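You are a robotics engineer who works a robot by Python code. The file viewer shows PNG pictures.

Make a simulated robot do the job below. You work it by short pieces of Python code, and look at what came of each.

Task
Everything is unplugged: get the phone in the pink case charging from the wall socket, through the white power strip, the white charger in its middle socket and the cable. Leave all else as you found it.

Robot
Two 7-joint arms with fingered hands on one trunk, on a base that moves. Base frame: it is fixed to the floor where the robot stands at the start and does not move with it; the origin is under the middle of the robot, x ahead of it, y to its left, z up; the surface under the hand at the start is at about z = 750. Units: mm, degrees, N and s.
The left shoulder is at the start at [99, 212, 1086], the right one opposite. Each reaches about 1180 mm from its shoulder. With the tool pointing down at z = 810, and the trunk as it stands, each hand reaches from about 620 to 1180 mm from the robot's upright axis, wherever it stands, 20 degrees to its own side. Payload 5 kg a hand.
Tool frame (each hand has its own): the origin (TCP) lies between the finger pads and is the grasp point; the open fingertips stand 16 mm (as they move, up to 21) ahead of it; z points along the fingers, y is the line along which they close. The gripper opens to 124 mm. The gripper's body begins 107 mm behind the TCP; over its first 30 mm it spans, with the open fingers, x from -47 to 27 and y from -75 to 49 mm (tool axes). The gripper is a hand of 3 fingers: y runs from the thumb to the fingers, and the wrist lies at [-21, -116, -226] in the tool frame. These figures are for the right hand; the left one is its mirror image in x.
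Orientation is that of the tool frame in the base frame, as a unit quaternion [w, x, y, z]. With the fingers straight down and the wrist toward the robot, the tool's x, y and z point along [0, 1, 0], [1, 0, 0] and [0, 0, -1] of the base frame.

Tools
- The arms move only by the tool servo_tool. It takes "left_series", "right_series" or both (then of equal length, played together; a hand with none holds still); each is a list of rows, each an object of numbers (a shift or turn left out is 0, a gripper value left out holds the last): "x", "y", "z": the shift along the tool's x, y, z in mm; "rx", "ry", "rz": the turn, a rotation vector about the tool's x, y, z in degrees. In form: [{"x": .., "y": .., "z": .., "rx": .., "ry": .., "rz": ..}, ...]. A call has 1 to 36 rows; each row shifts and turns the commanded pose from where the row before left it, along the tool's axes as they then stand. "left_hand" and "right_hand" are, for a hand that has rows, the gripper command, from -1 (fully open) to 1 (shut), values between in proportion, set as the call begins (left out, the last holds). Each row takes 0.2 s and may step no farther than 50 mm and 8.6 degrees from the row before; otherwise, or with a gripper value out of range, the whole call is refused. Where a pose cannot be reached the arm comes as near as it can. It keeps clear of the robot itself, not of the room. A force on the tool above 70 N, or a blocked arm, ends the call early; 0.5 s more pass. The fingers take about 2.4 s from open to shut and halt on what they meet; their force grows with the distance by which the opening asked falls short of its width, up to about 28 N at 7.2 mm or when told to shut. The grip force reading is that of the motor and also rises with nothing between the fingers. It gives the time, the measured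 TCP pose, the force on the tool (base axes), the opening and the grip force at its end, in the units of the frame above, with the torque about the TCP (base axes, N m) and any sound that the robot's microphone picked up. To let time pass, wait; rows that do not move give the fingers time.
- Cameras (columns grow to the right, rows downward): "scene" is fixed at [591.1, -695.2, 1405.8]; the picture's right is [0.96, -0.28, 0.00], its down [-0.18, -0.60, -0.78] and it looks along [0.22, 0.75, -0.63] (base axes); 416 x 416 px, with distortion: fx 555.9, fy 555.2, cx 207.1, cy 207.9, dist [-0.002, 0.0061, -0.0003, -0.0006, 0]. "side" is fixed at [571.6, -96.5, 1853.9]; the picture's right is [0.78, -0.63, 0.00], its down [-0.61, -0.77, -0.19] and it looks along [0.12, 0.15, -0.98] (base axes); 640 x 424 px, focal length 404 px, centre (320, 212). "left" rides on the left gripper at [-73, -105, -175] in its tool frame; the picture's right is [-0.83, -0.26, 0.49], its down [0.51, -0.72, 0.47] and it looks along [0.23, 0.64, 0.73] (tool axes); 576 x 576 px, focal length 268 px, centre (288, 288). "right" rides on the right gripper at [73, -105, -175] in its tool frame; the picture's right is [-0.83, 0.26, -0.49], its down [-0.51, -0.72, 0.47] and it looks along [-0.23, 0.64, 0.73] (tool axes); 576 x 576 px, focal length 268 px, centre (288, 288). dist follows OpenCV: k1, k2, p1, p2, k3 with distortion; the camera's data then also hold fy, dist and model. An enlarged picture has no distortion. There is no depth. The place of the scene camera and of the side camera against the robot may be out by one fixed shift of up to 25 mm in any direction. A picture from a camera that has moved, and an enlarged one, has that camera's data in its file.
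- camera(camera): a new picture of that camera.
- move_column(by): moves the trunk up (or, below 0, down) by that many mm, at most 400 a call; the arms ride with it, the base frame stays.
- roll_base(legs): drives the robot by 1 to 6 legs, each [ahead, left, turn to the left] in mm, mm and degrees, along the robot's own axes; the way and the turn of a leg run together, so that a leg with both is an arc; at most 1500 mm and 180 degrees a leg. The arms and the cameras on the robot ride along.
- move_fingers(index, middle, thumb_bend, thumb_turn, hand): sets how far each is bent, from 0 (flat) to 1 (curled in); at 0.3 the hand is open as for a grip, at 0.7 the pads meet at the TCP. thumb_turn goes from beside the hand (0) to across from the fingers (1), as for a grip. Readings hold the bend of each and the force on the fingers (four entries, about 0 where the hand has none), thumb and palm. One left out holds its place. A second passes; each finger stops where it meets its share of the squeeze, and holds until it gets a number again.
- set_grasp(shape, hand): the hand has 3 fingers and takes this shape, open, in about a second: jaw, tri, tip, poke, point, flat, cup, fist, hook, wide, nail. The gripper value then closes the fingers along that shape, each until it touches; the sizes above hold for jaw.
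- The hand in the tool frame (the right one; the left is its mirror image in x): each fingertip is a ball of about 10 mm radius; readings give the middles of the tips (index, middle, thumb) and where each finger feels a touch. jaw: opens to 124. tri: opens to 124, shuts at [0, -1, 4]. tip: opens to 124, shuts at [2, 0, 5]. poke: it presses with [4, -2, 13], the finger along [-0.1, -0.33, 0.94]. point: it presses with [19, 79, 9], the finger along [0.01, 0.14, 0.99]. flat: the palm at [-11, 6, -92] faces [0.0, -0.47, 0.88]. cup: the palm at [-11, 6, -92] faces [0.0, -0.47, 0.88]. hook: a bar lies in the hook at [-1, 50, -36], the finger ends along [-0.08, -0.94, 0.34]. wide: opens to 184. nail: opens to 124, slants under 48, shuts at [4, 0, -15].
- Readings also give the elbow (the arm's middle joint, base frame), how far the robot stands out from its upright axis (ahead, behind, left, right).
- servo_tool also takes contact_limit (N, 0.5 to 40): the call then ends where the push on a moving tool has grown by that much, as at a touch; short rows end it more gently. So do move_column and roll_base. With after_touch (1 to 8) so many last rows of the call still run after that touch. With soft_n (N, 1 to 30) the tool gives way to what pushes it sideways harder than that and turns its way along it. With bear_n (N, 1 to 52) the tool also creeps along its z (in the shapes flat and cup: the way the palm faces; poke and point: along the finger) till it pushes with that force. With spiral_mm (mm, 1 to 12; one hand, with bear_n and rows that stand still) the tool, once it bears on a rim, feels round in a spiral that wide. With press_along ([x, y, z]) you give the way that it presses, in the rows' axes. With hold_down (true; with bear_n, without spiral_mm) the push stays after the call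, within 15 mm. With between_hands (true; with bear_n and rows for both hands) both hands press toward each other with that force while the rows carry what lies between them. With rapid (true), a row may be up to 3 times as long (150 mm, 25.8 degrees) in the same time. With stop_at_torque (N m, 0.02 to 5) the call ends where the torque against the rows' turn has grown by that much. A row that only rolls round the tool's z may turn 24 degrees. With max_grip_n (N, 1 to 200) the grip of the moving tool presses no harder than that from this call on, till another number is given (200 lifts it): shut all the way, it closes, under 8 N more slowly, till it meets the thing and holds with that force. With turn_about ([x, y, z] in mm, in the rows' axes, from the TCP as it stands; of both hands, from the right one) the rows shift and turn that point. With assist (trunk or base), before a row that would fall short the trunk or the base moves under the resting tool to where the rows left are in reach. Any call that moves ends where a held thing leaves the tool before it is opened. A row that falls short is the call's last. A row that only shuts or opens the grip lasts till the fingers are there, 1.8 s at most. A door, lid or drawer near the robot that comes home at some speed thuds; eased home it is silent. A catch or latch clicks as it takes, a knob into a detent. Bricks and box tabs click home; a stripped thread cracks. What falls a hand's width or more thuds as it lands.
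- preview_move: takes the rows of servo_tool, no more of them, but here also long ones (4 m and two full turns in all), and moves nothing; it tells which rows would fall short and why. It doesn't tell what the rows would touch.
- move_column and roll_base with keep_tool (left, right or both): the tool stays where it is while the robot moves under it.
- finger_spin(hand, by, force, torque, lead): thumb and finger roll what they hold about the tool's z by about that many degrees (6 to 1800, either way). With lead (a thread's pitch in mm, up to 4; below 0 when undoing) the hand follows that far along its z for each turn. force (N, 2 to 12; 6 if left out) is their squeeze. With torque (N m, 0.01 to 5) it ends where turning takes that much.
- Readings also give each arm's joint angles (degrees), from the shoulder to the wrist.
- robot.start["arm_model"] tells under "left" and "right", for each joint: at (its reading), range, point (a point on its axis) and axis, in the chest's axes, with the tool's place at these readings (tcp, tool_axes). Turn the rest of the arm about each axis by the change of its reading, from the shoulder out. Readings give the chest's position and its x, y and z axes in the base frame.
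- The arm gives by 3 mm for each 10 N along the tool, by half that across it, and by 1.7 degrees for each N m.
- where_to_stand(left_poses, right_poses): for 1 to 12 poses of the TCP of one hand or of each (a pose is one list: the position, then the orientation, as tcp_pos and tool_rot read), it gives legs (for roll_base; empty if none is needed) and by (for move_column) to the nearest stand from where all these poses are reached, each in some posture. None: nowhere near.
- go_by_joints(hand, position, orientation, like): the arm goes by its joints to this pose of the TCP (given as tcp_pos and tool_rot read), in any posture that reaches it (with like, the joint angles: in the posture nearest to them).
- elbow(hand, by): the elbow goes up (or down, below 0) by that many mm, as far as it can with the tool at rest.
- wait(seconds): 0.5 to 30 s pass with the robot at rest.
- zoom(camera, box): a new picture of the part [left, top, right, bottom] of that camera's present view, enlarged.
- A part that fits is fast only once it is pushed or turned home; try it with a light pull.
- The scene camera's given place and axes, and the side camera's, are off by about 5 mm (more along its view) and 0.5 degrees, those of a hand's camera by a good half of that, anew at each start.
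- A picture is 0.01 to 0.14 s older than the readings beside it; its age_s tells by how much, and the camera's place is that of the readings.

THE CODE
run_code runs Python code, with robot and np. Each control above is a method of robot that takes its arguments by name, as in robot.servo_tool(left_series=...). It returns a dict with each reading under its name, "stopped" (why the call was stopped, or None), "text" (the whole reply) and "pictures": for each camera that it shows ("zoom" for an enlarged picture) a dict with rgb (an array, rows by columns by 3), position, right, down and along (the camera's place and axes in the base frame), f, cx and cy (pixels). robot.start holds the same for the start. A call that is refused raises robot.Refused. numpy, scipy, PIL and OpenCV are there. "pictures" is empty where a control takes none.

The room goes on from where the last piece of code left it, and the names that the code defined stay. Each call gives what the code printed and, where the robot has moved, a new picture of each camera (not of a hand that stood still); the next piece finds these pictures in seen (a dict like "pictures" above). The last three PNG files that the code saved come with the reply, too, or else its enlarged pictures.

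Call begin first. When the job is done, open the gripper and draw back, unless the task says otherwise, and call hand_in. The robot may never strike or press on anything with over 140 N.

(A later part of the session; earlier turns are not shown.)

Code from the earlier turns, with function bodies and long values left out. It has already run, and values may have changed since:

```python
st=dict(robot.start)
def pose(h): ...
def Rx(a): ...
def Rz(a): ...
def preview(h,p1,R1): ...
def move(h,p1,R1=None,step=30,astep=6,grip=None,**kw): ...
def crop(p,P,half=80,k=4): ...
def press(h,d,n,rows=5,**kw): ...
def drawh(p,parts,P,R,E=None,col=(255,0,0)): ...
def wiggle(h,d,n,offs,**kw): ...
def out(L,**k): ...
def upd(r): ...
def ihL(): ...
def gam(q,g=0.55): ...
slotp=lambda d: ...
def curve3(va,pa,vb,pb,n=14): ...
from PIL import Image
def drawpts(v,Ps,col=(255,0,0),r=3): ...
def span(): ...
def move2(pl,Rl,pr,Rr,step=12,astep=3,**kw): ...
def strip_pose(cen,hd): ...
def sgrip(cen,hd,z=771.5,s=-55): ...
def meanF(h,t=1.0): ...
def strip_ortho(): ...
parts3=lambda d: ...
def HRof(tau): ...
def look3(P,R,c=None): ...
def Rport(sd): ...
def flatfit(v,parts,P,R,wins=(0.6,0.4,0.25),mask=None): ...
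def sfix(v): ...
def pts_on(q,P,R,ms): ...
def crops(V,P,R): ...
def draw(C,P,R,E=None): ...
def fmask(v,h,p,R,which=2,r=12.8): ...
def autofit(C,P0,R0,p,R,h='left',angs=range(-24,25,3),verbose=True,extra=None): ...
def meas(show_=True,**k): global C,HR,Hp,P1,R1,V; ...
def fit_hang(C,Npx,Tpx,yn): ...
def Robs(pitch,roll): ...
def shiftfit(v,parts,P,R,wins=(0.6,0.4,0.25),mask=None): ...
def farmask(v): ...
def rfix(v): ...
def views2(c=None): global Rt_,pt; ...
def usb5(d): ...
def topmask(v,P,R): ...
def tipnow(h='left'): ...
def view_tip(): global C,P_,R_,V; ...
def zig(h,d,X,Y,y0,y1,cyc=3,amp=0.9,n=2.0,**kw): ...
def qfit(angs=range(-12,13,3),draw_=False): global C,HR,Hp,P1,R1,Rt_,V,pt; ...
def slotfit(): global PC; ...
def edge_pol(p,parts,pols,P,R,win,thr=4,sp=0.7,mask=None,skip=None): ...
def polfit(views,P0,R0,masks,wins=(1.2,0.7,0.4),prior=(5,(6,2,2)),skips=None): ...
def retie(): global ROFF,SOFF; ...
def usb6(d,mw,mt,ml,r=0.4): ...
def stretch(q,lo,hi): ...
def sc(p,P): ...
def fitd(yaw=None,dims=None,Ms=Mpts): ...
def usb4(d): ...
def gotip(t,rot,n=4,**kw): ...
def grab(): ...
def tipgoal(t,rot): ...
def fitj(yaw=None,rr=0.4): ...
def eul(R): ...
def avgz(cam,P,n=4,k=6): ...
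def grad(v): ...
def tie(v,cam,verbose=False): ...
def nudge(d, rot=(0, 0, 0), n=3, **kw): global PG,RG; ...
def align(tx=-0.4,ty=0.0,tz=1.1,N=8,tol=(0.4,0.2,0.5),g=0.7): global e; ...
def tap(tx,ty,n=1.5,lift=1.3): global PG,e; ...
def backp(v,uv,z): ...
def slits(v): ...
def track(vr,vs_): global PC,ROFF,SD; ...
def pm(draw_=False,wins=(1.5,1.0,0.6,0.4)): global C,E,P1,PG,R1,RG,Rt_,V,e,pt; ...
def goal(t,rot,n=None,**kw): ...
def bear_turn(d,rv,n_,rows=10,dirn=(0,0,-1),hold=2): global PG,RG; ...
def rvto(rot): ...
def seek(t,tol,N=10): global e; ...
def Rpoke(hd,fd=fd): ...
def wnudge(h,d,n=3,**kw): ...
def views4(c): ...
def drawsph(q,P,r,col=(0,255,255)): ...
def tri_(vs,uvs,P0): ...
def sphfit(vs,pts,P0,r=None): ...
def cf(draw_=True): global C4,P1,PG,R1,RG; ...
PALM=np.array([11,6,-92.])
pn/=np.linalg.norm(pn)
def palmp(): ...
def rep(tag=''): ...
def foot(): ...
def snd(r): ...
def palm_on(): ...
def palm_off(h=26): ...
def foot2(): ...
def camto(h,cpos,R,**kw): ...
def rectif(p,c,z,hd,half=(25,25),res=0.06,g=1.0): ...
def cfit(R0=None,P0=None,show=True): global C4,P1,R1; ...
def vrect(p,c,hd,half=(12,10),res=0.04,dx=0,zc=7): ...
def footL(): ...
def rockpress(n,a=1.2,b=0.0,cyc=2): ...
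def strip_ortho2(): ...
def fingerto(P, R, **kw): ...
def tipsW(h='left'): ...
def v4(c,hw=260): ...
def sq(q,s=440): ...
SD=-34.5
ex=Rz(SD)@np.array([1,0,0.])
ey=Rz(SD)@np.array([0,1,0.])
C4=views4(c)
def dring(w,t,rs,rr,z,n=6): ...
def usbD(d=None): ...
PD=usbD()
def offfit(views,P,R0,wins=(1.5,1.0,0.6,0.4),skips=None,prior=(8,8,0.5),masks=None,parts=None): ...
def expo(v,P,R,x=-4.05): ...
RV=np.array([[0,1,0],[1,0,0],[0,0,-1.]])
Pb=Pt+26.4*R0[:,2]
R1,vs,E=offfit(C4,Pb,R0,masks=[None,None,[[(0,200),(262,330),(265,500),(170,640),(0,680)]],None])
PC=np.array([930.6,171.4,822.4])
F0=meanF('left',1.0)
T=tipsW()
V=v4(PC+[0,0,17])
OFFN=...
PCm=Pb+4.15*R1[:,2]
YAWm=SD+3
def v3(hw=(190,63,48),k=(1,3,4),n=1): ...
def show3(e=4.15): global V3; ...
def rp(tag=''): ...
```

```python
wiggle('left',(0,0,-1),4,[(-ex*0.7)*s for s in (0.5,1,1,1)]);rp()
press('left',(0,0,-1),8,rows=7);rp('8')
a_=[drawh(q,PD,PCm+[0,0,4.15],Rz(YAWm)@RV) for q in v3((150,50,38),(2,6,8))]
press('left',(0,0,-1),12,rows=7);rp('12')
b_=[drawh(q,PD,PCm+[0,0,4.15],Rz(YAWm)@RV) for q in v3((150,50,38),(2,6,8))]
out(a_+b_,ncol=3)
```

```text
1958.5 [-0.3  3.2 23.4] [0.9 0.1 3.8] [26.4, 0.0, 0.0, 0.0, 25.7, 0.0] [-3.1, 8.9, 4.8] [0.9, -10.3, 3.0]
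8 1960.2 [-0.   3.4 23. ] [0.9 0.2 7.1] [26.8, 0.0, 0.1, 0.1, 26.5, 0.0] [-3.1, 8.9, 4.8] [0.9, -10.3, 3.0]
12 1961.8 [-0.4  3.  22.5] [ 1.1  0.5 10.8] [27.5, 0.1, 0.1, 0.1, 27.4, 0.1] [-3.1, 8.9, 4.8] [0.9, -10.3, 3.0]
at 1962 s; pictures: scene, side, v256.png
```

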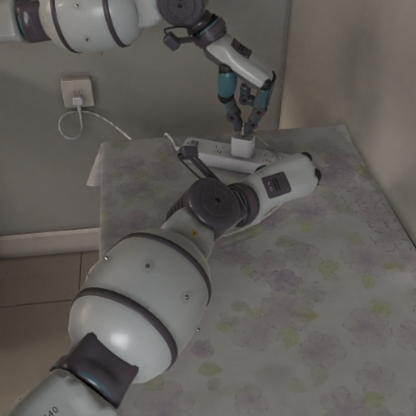

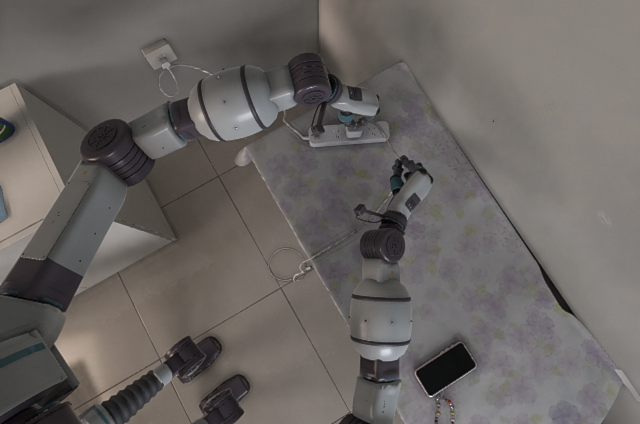

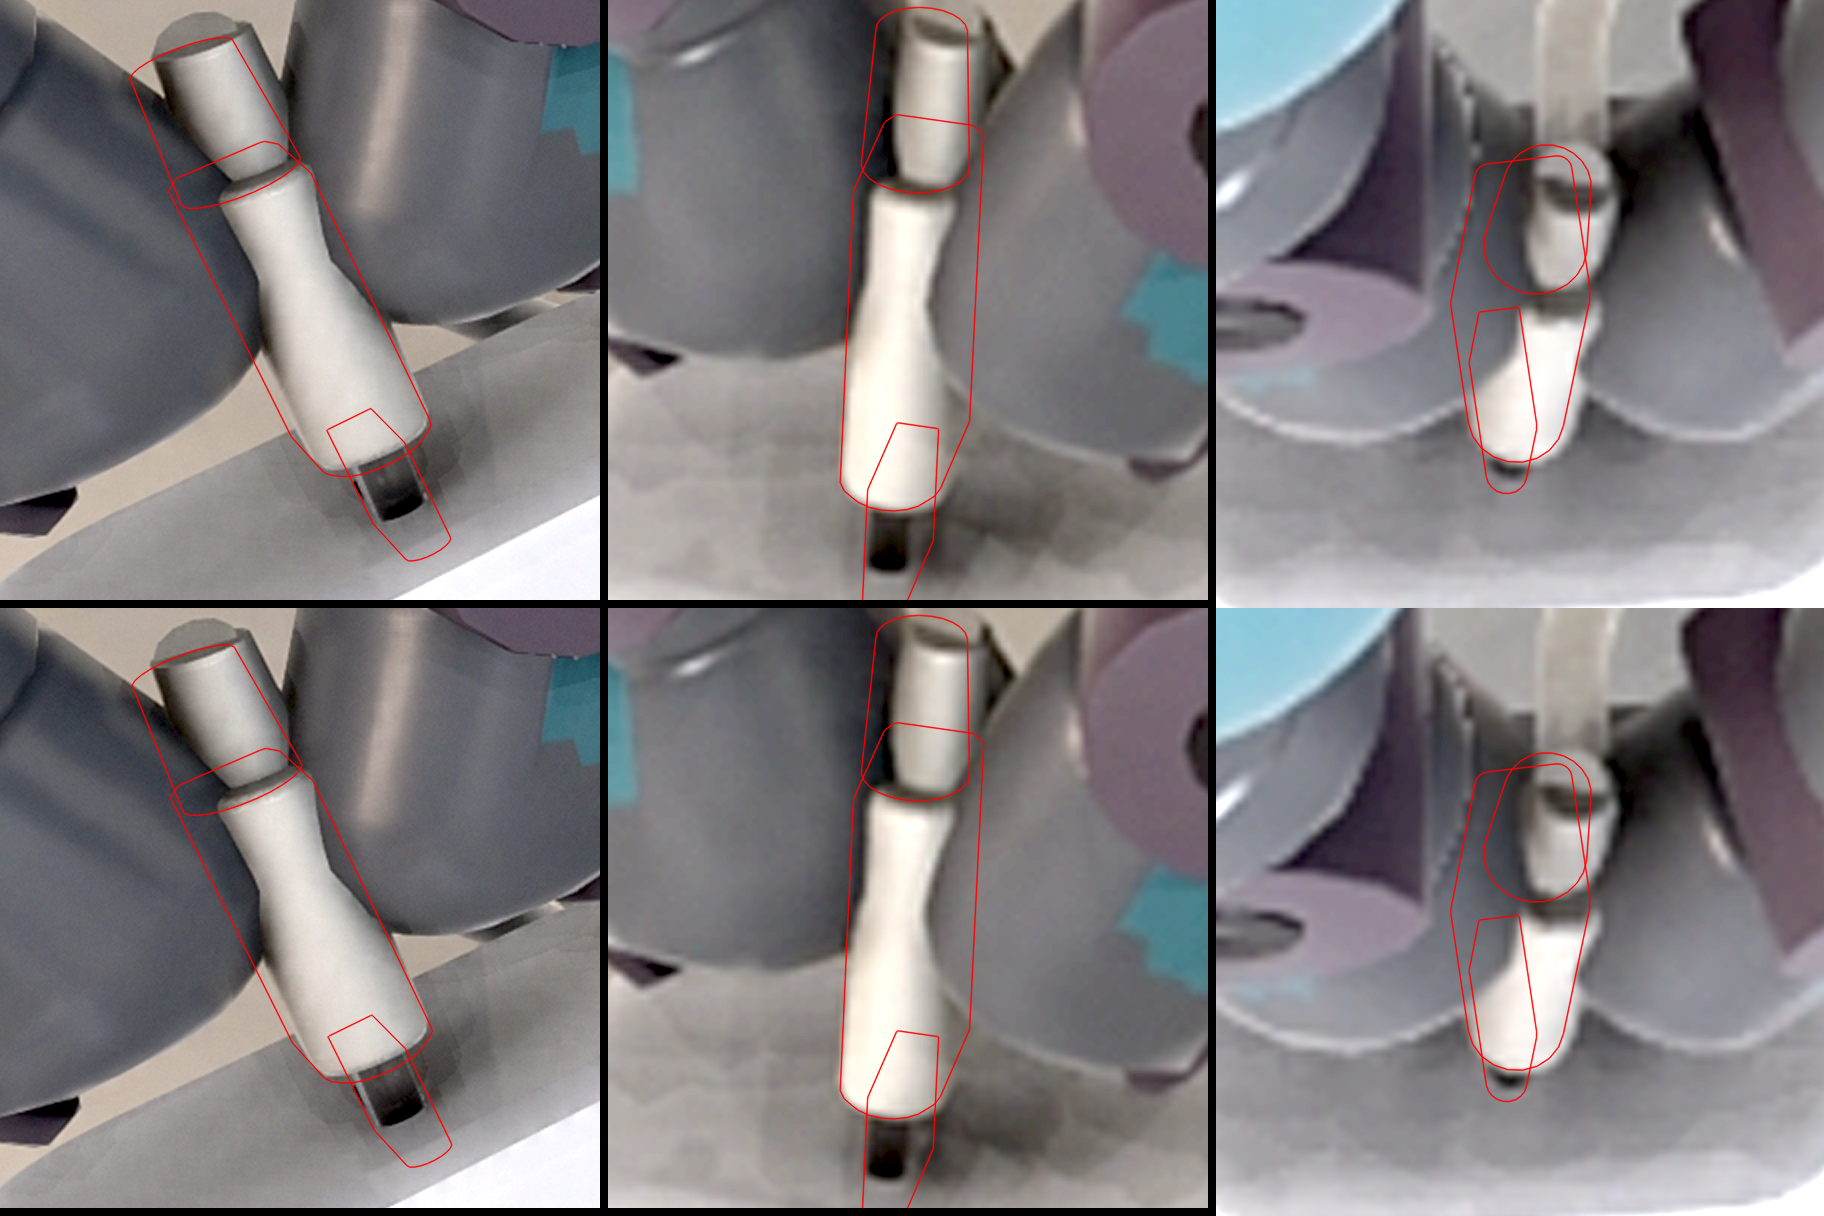

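```python
def bturn(d,rv,n,rows=4,hold=2,about=None,h='left',dirn=(0,0,-1)):
    # shift d and turn rv (strip axes, deg) about point 'about' (world) while bearing n
    p,R=pose(h);about=PC-[0,0,1.5] if about is None else about
    t=R.T@(Rz(SD)@np.array(d,float))/rows;w=R.T@(Rz(SD)@np.array(rv,float))/rows
    L=[dict(x=float(t[0]),y=float(t[1]),z=float(t[2]),rx=float(w[0]),ry=float(w[1]),rz=float(w[2]))]*rows+[{}]*hold
    return upd(robot.servo_tool(**{h+'_series':L},bear_n=n,press_along=[float(x) for x in R.T@np.array(dirn,float)],turn_about=[float(x) for x in R.T@(about-p)]))
def ov(): return [drawh(q,PD,PCm+[0,0,4.15],Rz(YAWm)@RV) for q in v3((150,50,38),(2,6,8))]
bturn([0.3,0,0],[0,-2.3,0],12,hold=4);rp('turn')
press('left',(0,0,-1),16,rows=7);rp('16');a_=ov()
press('left',(0,0,-1),20,rows=7);rp('20');b_=ov()
out(a_+b_,ncol=3)
```

```text
turn 1963.5 [-0.5  3.8 22.5] [ 0.9  0.  11.6] [27.7, 0.1, 0.0, 0.1, 27.2, 0.0] [-3.1, 8.9, 4.8] [0.9, -10.3, 3.0]
16 1965.2 [-1.5  3.4 18.1] [ 0.7  0.4 13.3] [28.5, 0.0, 0.0, 0.0, 26.1, 0.0] [-4.2, 6.5, 5.5] [3.1, -9.9, 3.1]
20 1966.8 [-1.1  1.8 14.9] [ 0.8  0.  17.1] [37.0, 0.0, 0.0, 0.0, 38.1, 0.1] [-4.2, 6.5, 5.5] [5.8, -9.2, 2.2]
at 1967 s; pictures: scene, left, side, v257.png
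```

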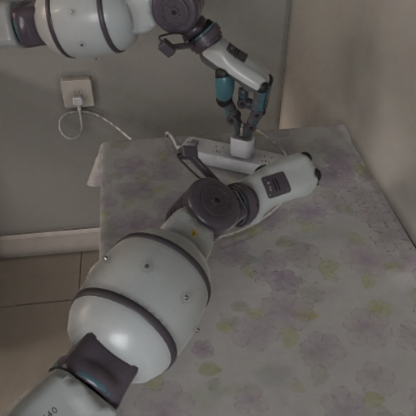

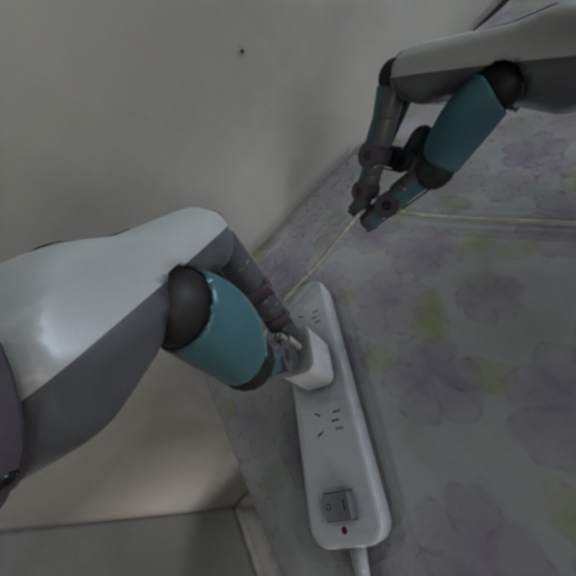

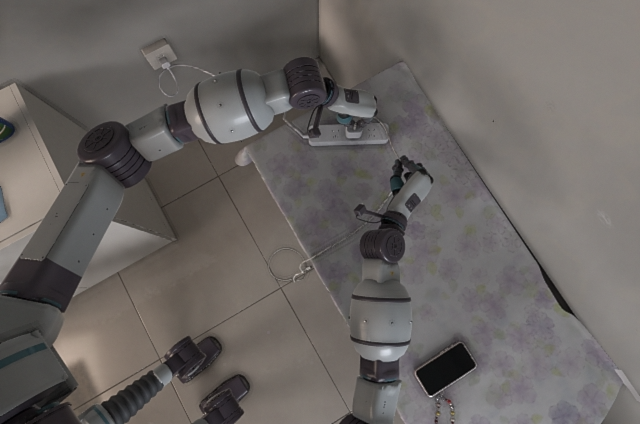

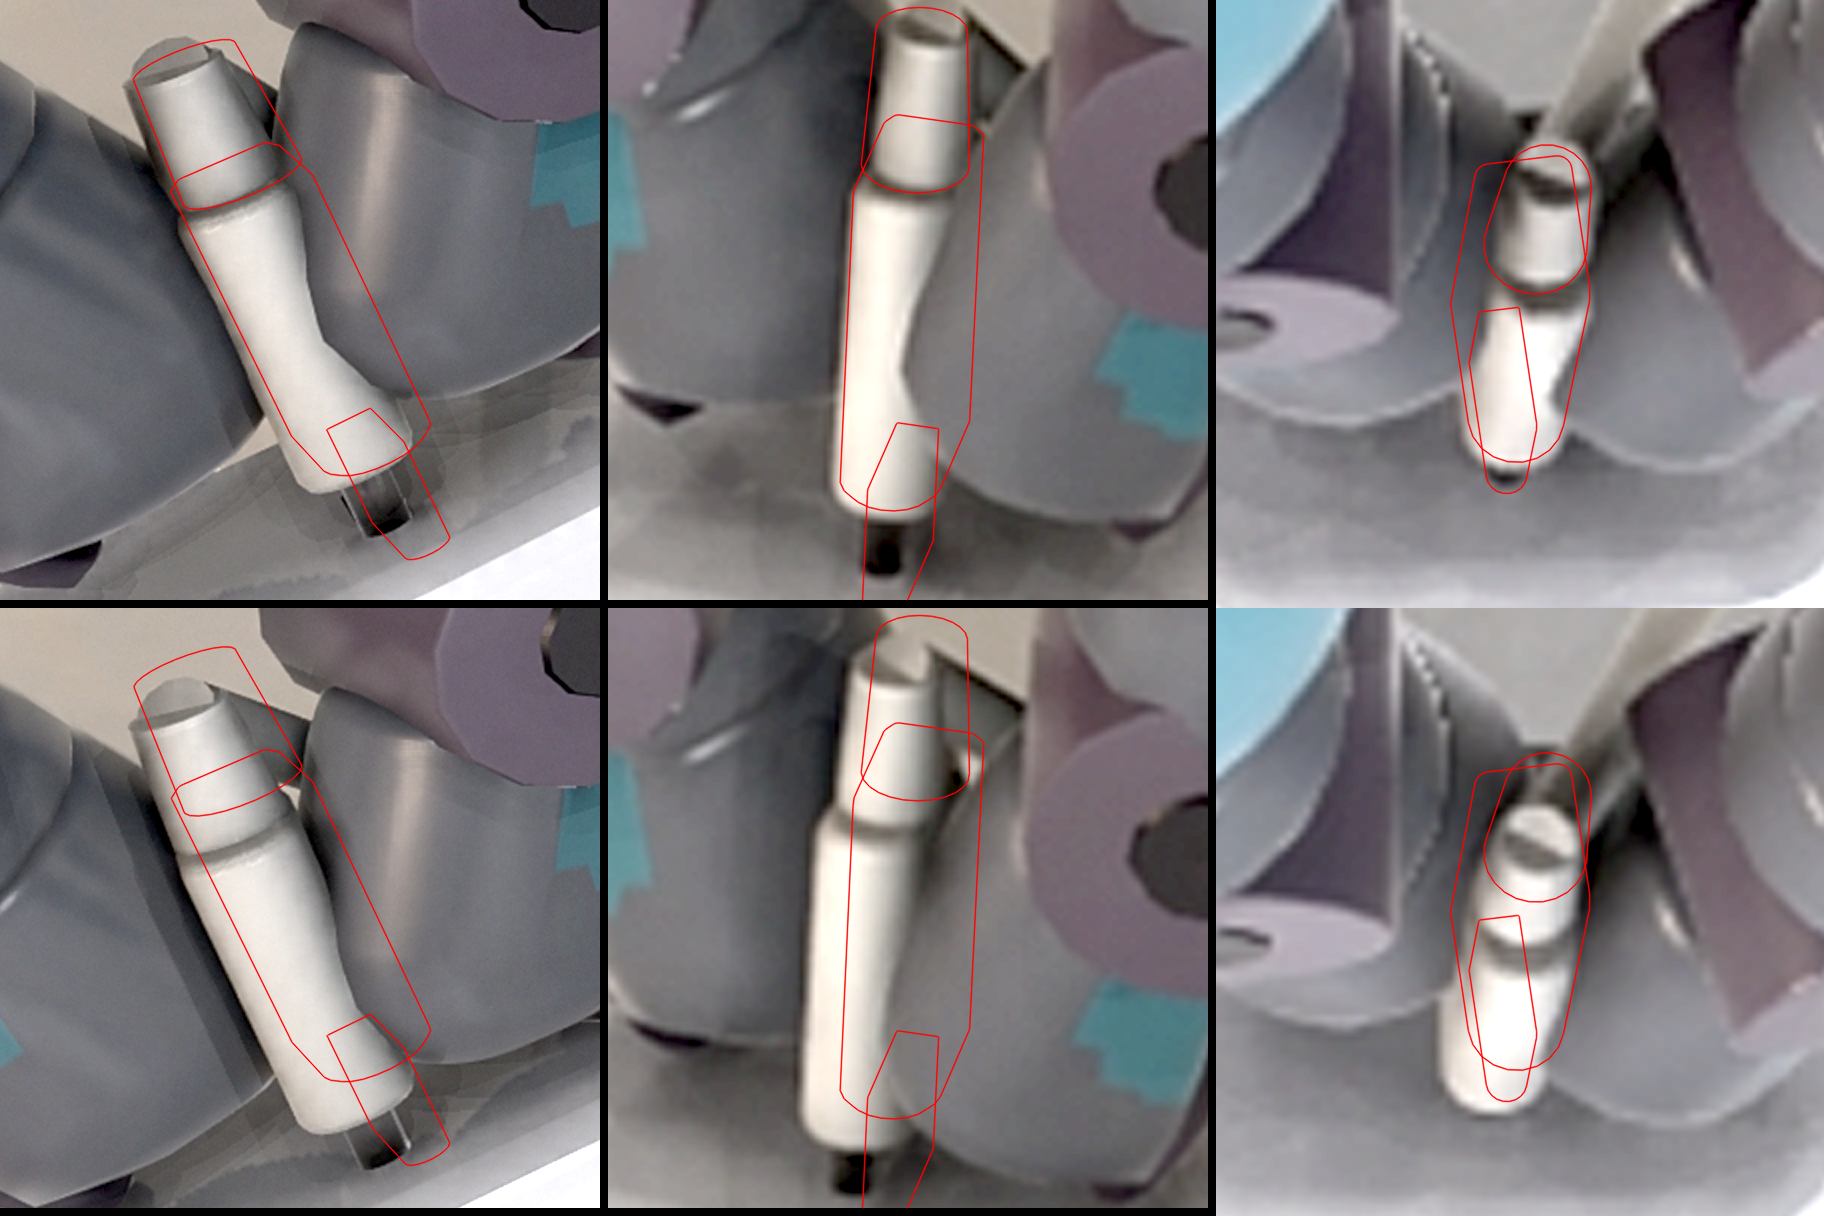

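```python
press('left',(0,0,-1),2,rows=8);rp('2')
r=upd(robot.servo_tool(left_series=[{}]*3,left_hand=1.0,max_grip_n=5))
r=upd(robot.servo_tool(left_series=[{}]*5,left_hand=0.66));print(r['stopped'])
r=wnudge('left',[0,0,6],3);r=wnudge('left',[0,0,40],8,contact_limit=3);print(pose('left')[0])
a_=ov();out(a_,ncol=3)
wnudge('left',[-20,20,70],4)
r=upd(robot.set_grasp(shape='flat',hand='left'))
Rpa=Rpoke(-20,pn)
Rshow=Rz(-20)@Rx(-75)@Rz(20)@Rpa
print(Rshow@pn)
tg=np.array([880,260,1000.])-Rshow@PALM
preview('left',tg,Rshow)
```

```text
2 1968.8 [-0.6  3.8 15.3] [ 0.6 -1.3  4.4] [0.0, 0.1, 0.1, 0.0, 0.0, 0.0] [-5.0, 0.2, 3.2] [7.3, -4.2, -0.5]
None
[929.6 176.1 881.8]
[-0.33 -0.91 -0.26]
at 1977 s; pictures: scene, left, side, v258.png
```

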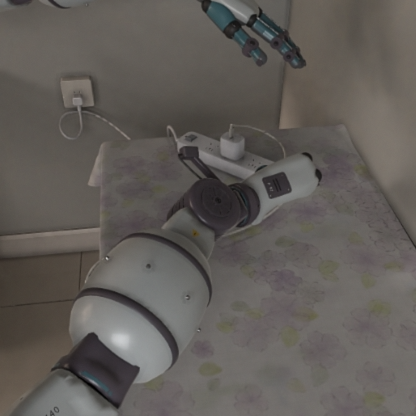

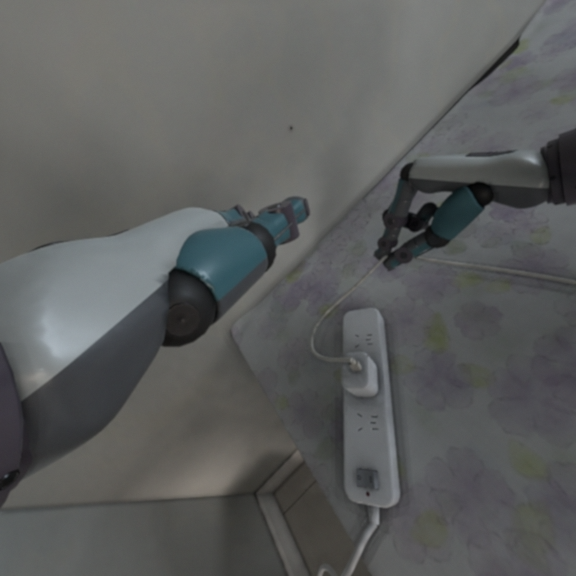

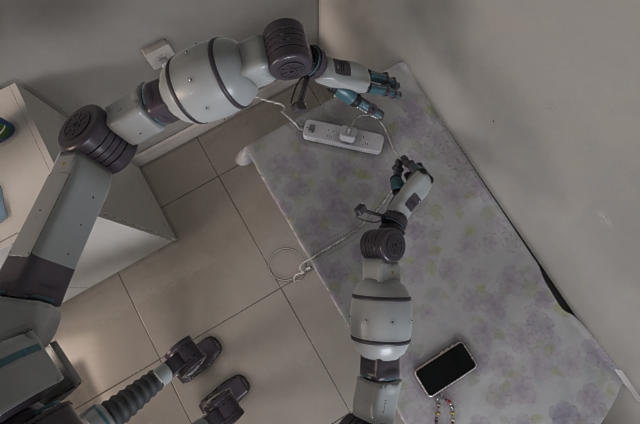

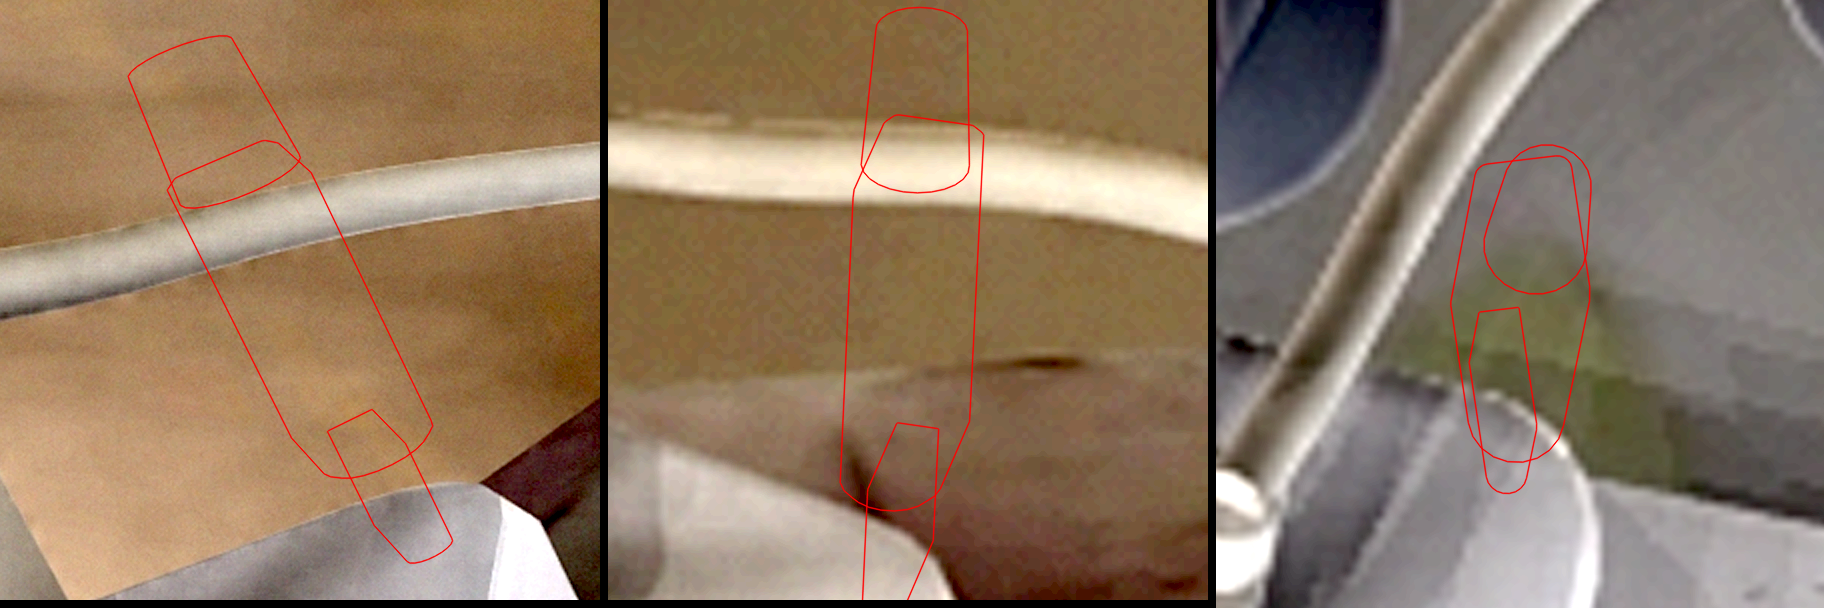

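```python
move('left',tg,Rshow,step=25,astep=6)
p,R=pose('left');c=p+R@PALM;print(c,st['left_joint angles'])
a_=avgz('right',c,2,k=2.5);b_=avgz('scene',c,3,k=4)
fdir=np.array([0,0.88,0.47])
G=[c+R@(np.array([x,0,0])+s*fdir) for x in (-20,0,20) for s in (-20,0,20)]
out([gam(drawpts(crop(a_,c,220,2),G),0.6),gam(drawpts(crop(b_,c,140,3),G),0.6)],ncol=2)
```

```text
[881.5  261.73 999.98] [71.5, 45.0, -23.7, 84.3, 108.5, -38.8, 23.2]
at 1980 s; pictures: scene, left, side, v259.png
```

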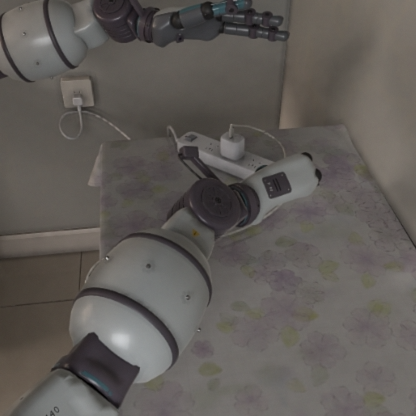

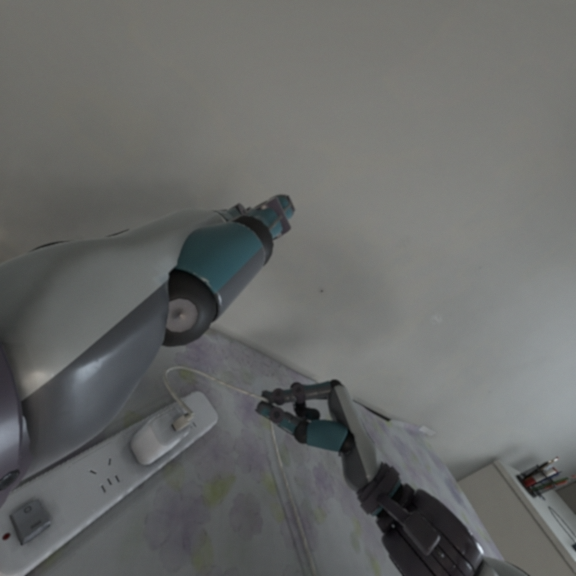

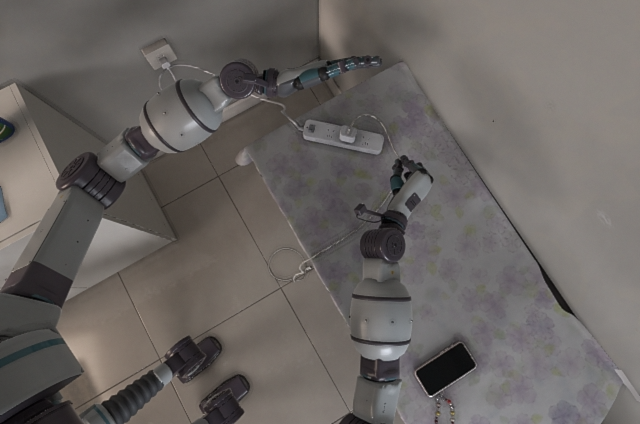

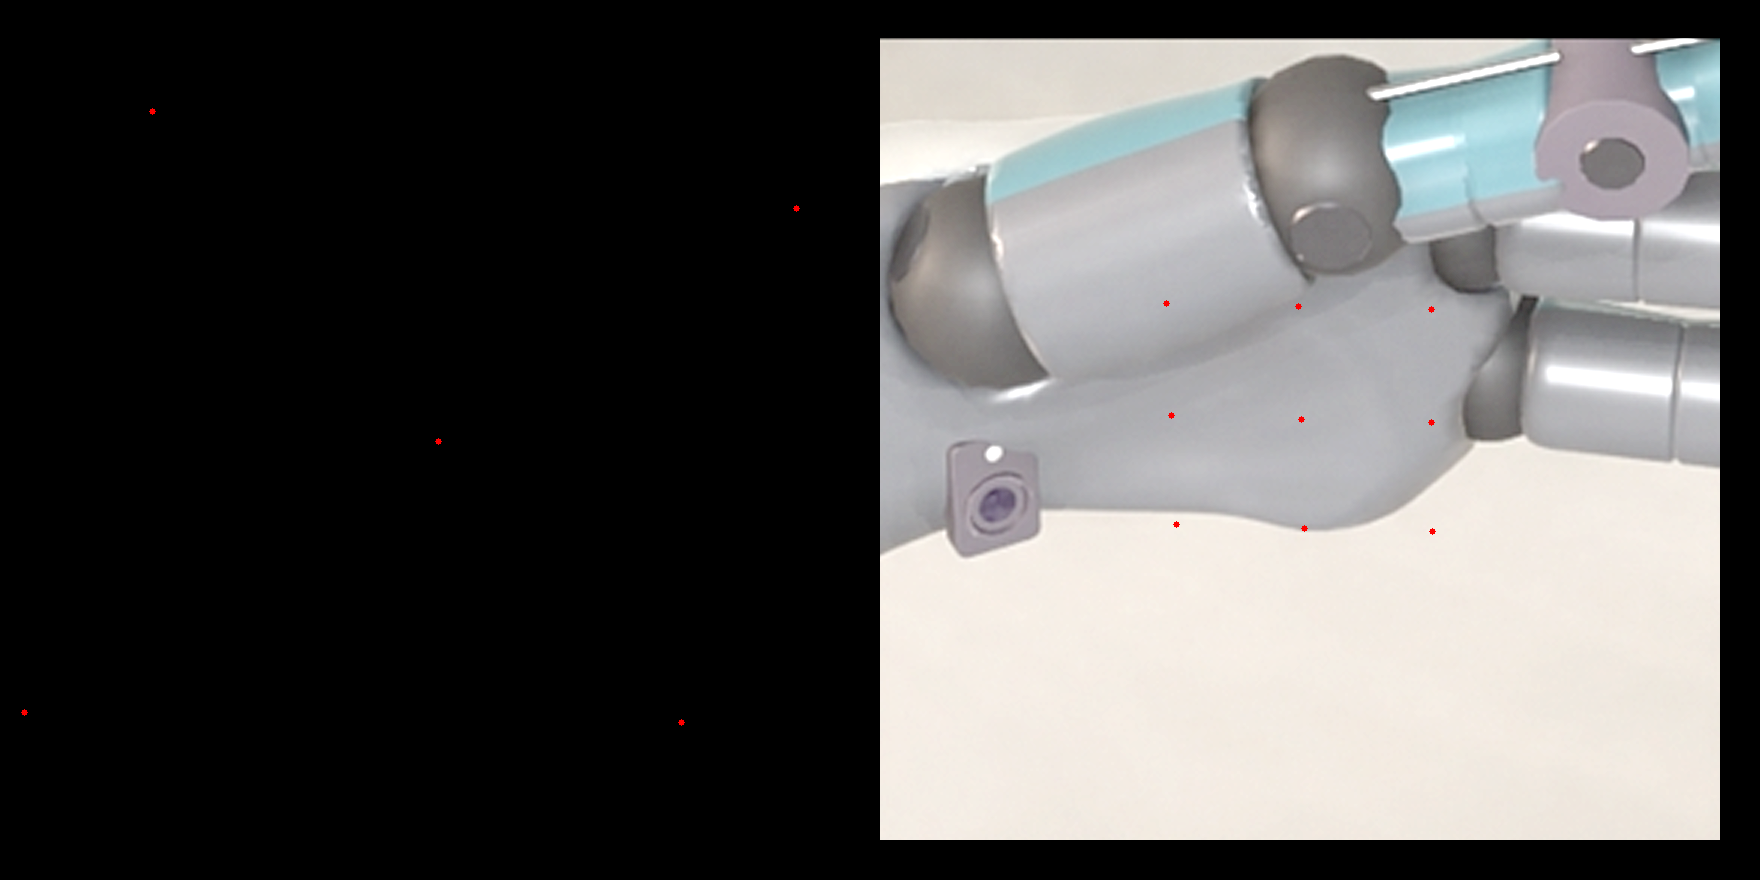

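```python
Rpa=Rpoke(-30,pn)
move('left',np.array([860,250,980.])-Rpa@PALM,Rpa,step=25,astep=6)
so=strip_ortho2();Image.fromarray(so).save('r1.png')
c=np.array([912,157,836.])
C4=views4(c);out(C4,ncol=2)
```

```text
at 1983 s; pictures: scene, left, side, r1.png, v260.png
```

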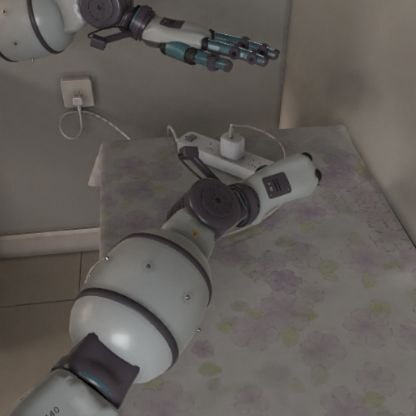

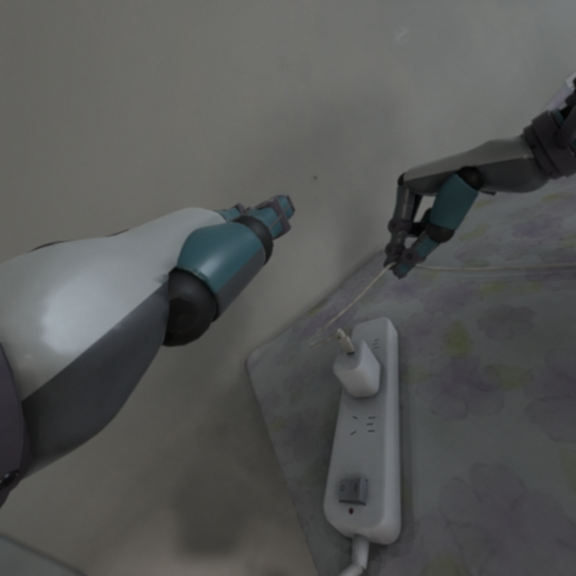

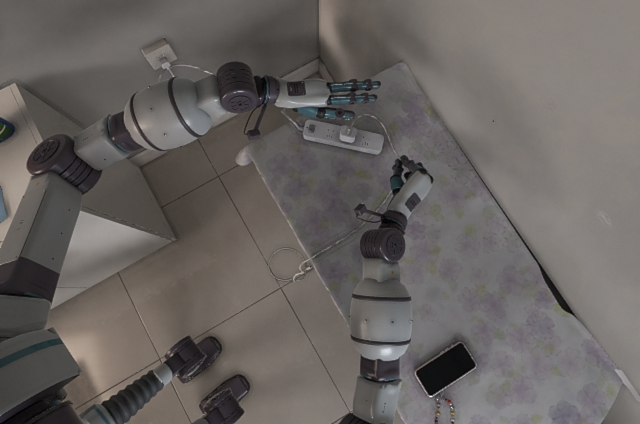

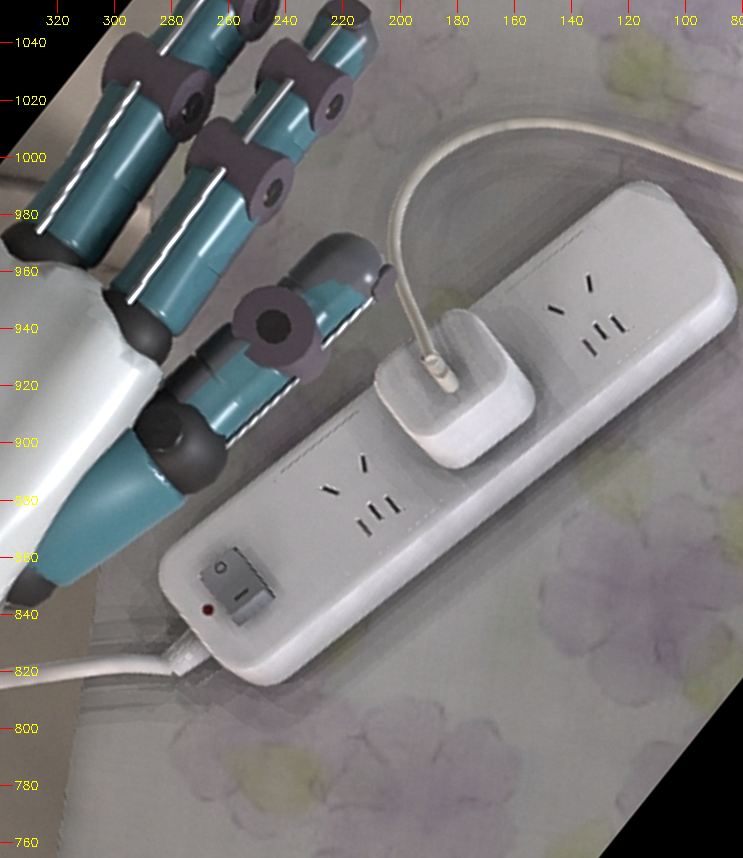

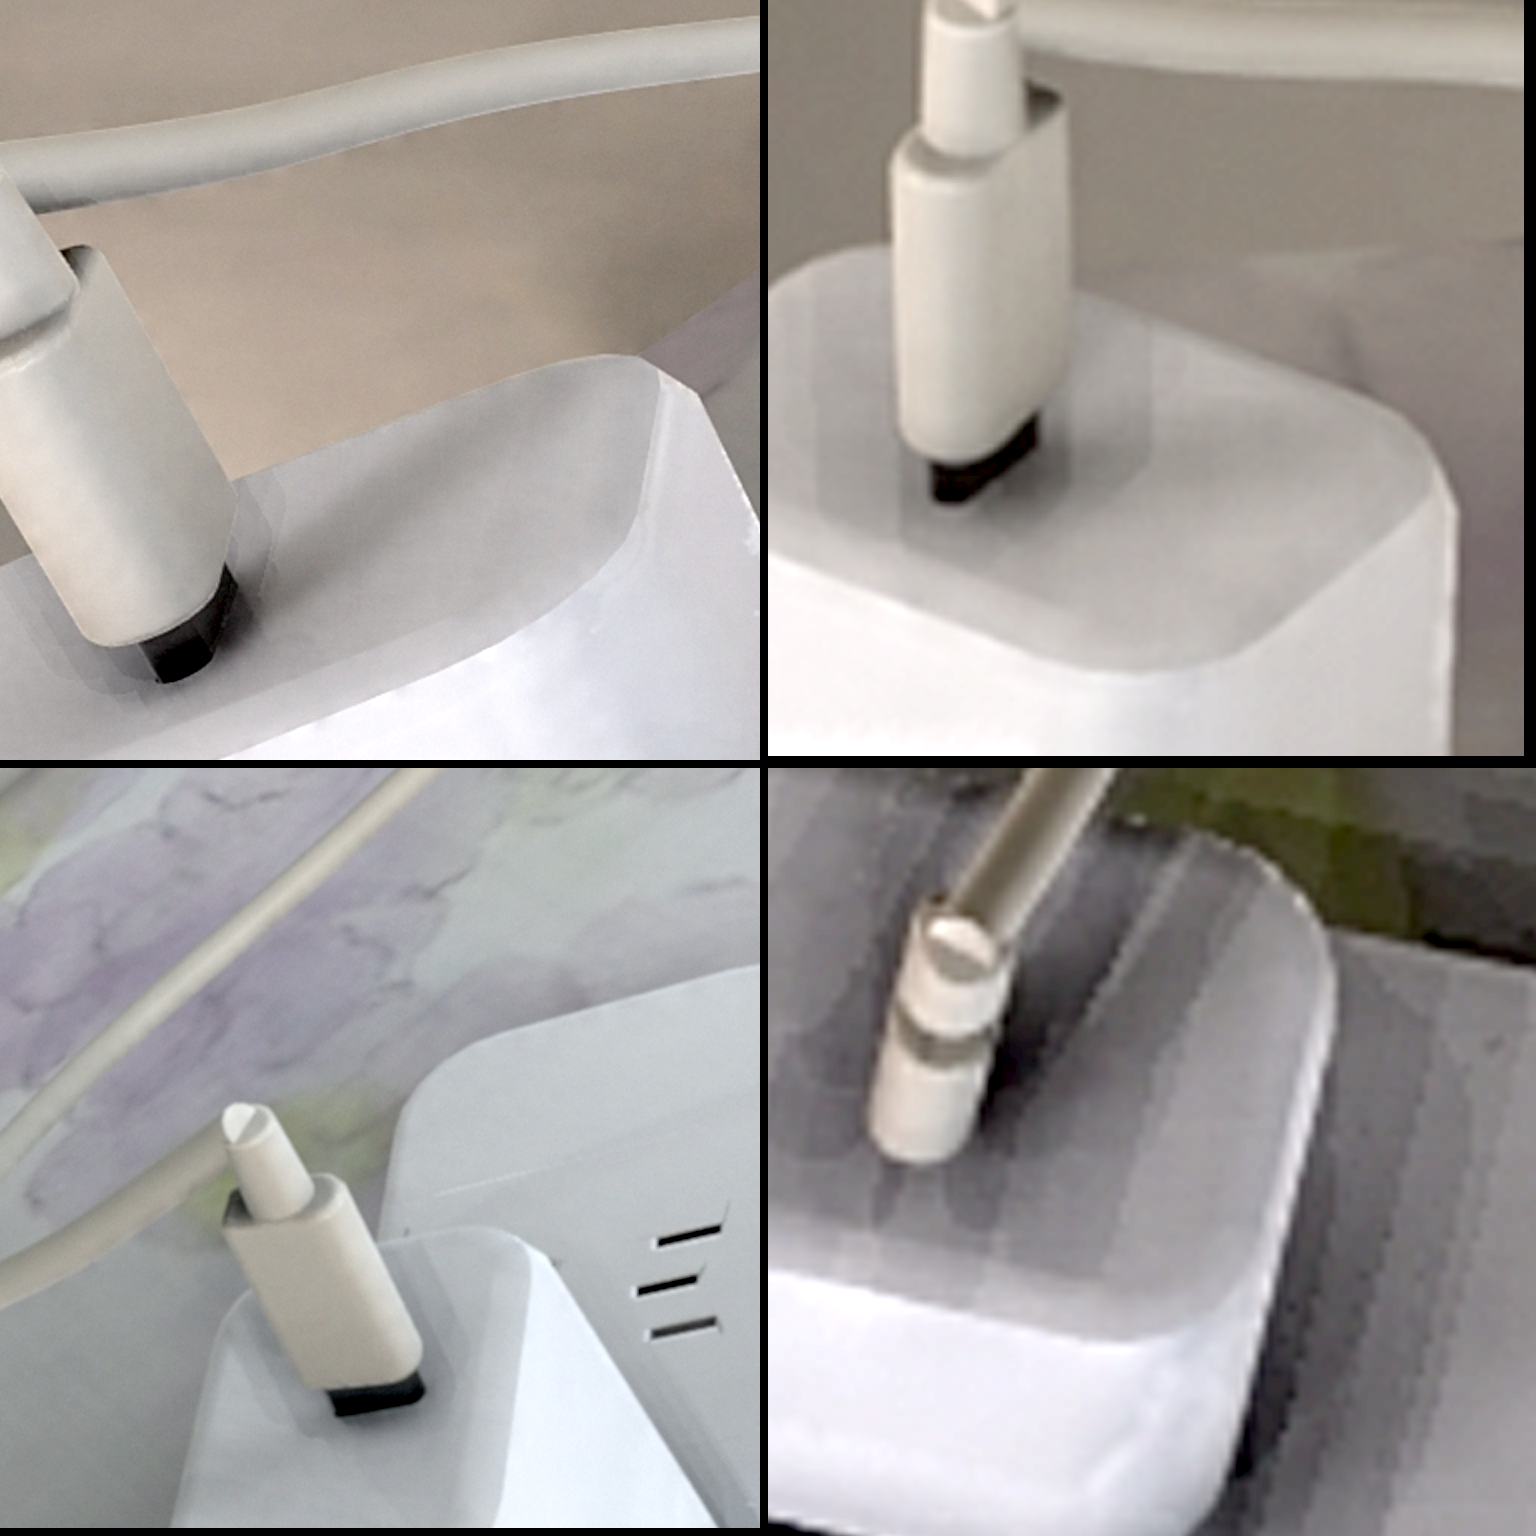

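```python
SD=-52.
ex=Rz(SD)@np.array([1,0,0.]);ey=Rz(SD)@np.array([0,1,0.])
Pt,res=tri_([C4[2],C4[1],C4[3]],[np.array([248,1125-768.]),np.array([970-768,5.]),np.array([964-768,950-768.])],c);print(Pt,res)
def fitcon(Pt,R0=None,cams=(0,1,2,3),show=True):
    global C4,R1,Pb,vs
    R0=Rz(SD)@RV if R0 is None else R0
    Pb=Pt+26.4*R0[:,2];C4=views4(Pt-[0,0,15]);C4=[C4[i] for i in cams]
    R1,vs,E=offfit(C4,Pb,R0,wins=(2.2,1.5,1.0,0.6,0.4))
    print(st['clock'],eul(R1),'expo near',[round(expo(v,Pb,R1),2) for v in vs[:2]],'offs',[np.round([(v['cx']-q['cx'])/sc(q,Pb),(v['cy']-q['cy'])/sc(q,Pb)],1) for v,q in zip(vs,C4)])
    if show: out([drawh(q,PD,Pb,R1,e) for q,e in zip(vs,E)],ncol=2)
fitcon(Pt)
```

```text
[905.48 168.37 852.71] [-0.6 -0.2  0.2  0.3 -0.4  0.5]
1983.3 [ 7.4  1.9 -0.6] expo near [np.float64(3.4), np.float64(3.15)] offs [array([ 0. , -2.2]), array([ 1. , -1.7]), array([-2.5,  2. ]), array([ 0.2, -3.8])]
at 1983 s; pictures: v261.png
```

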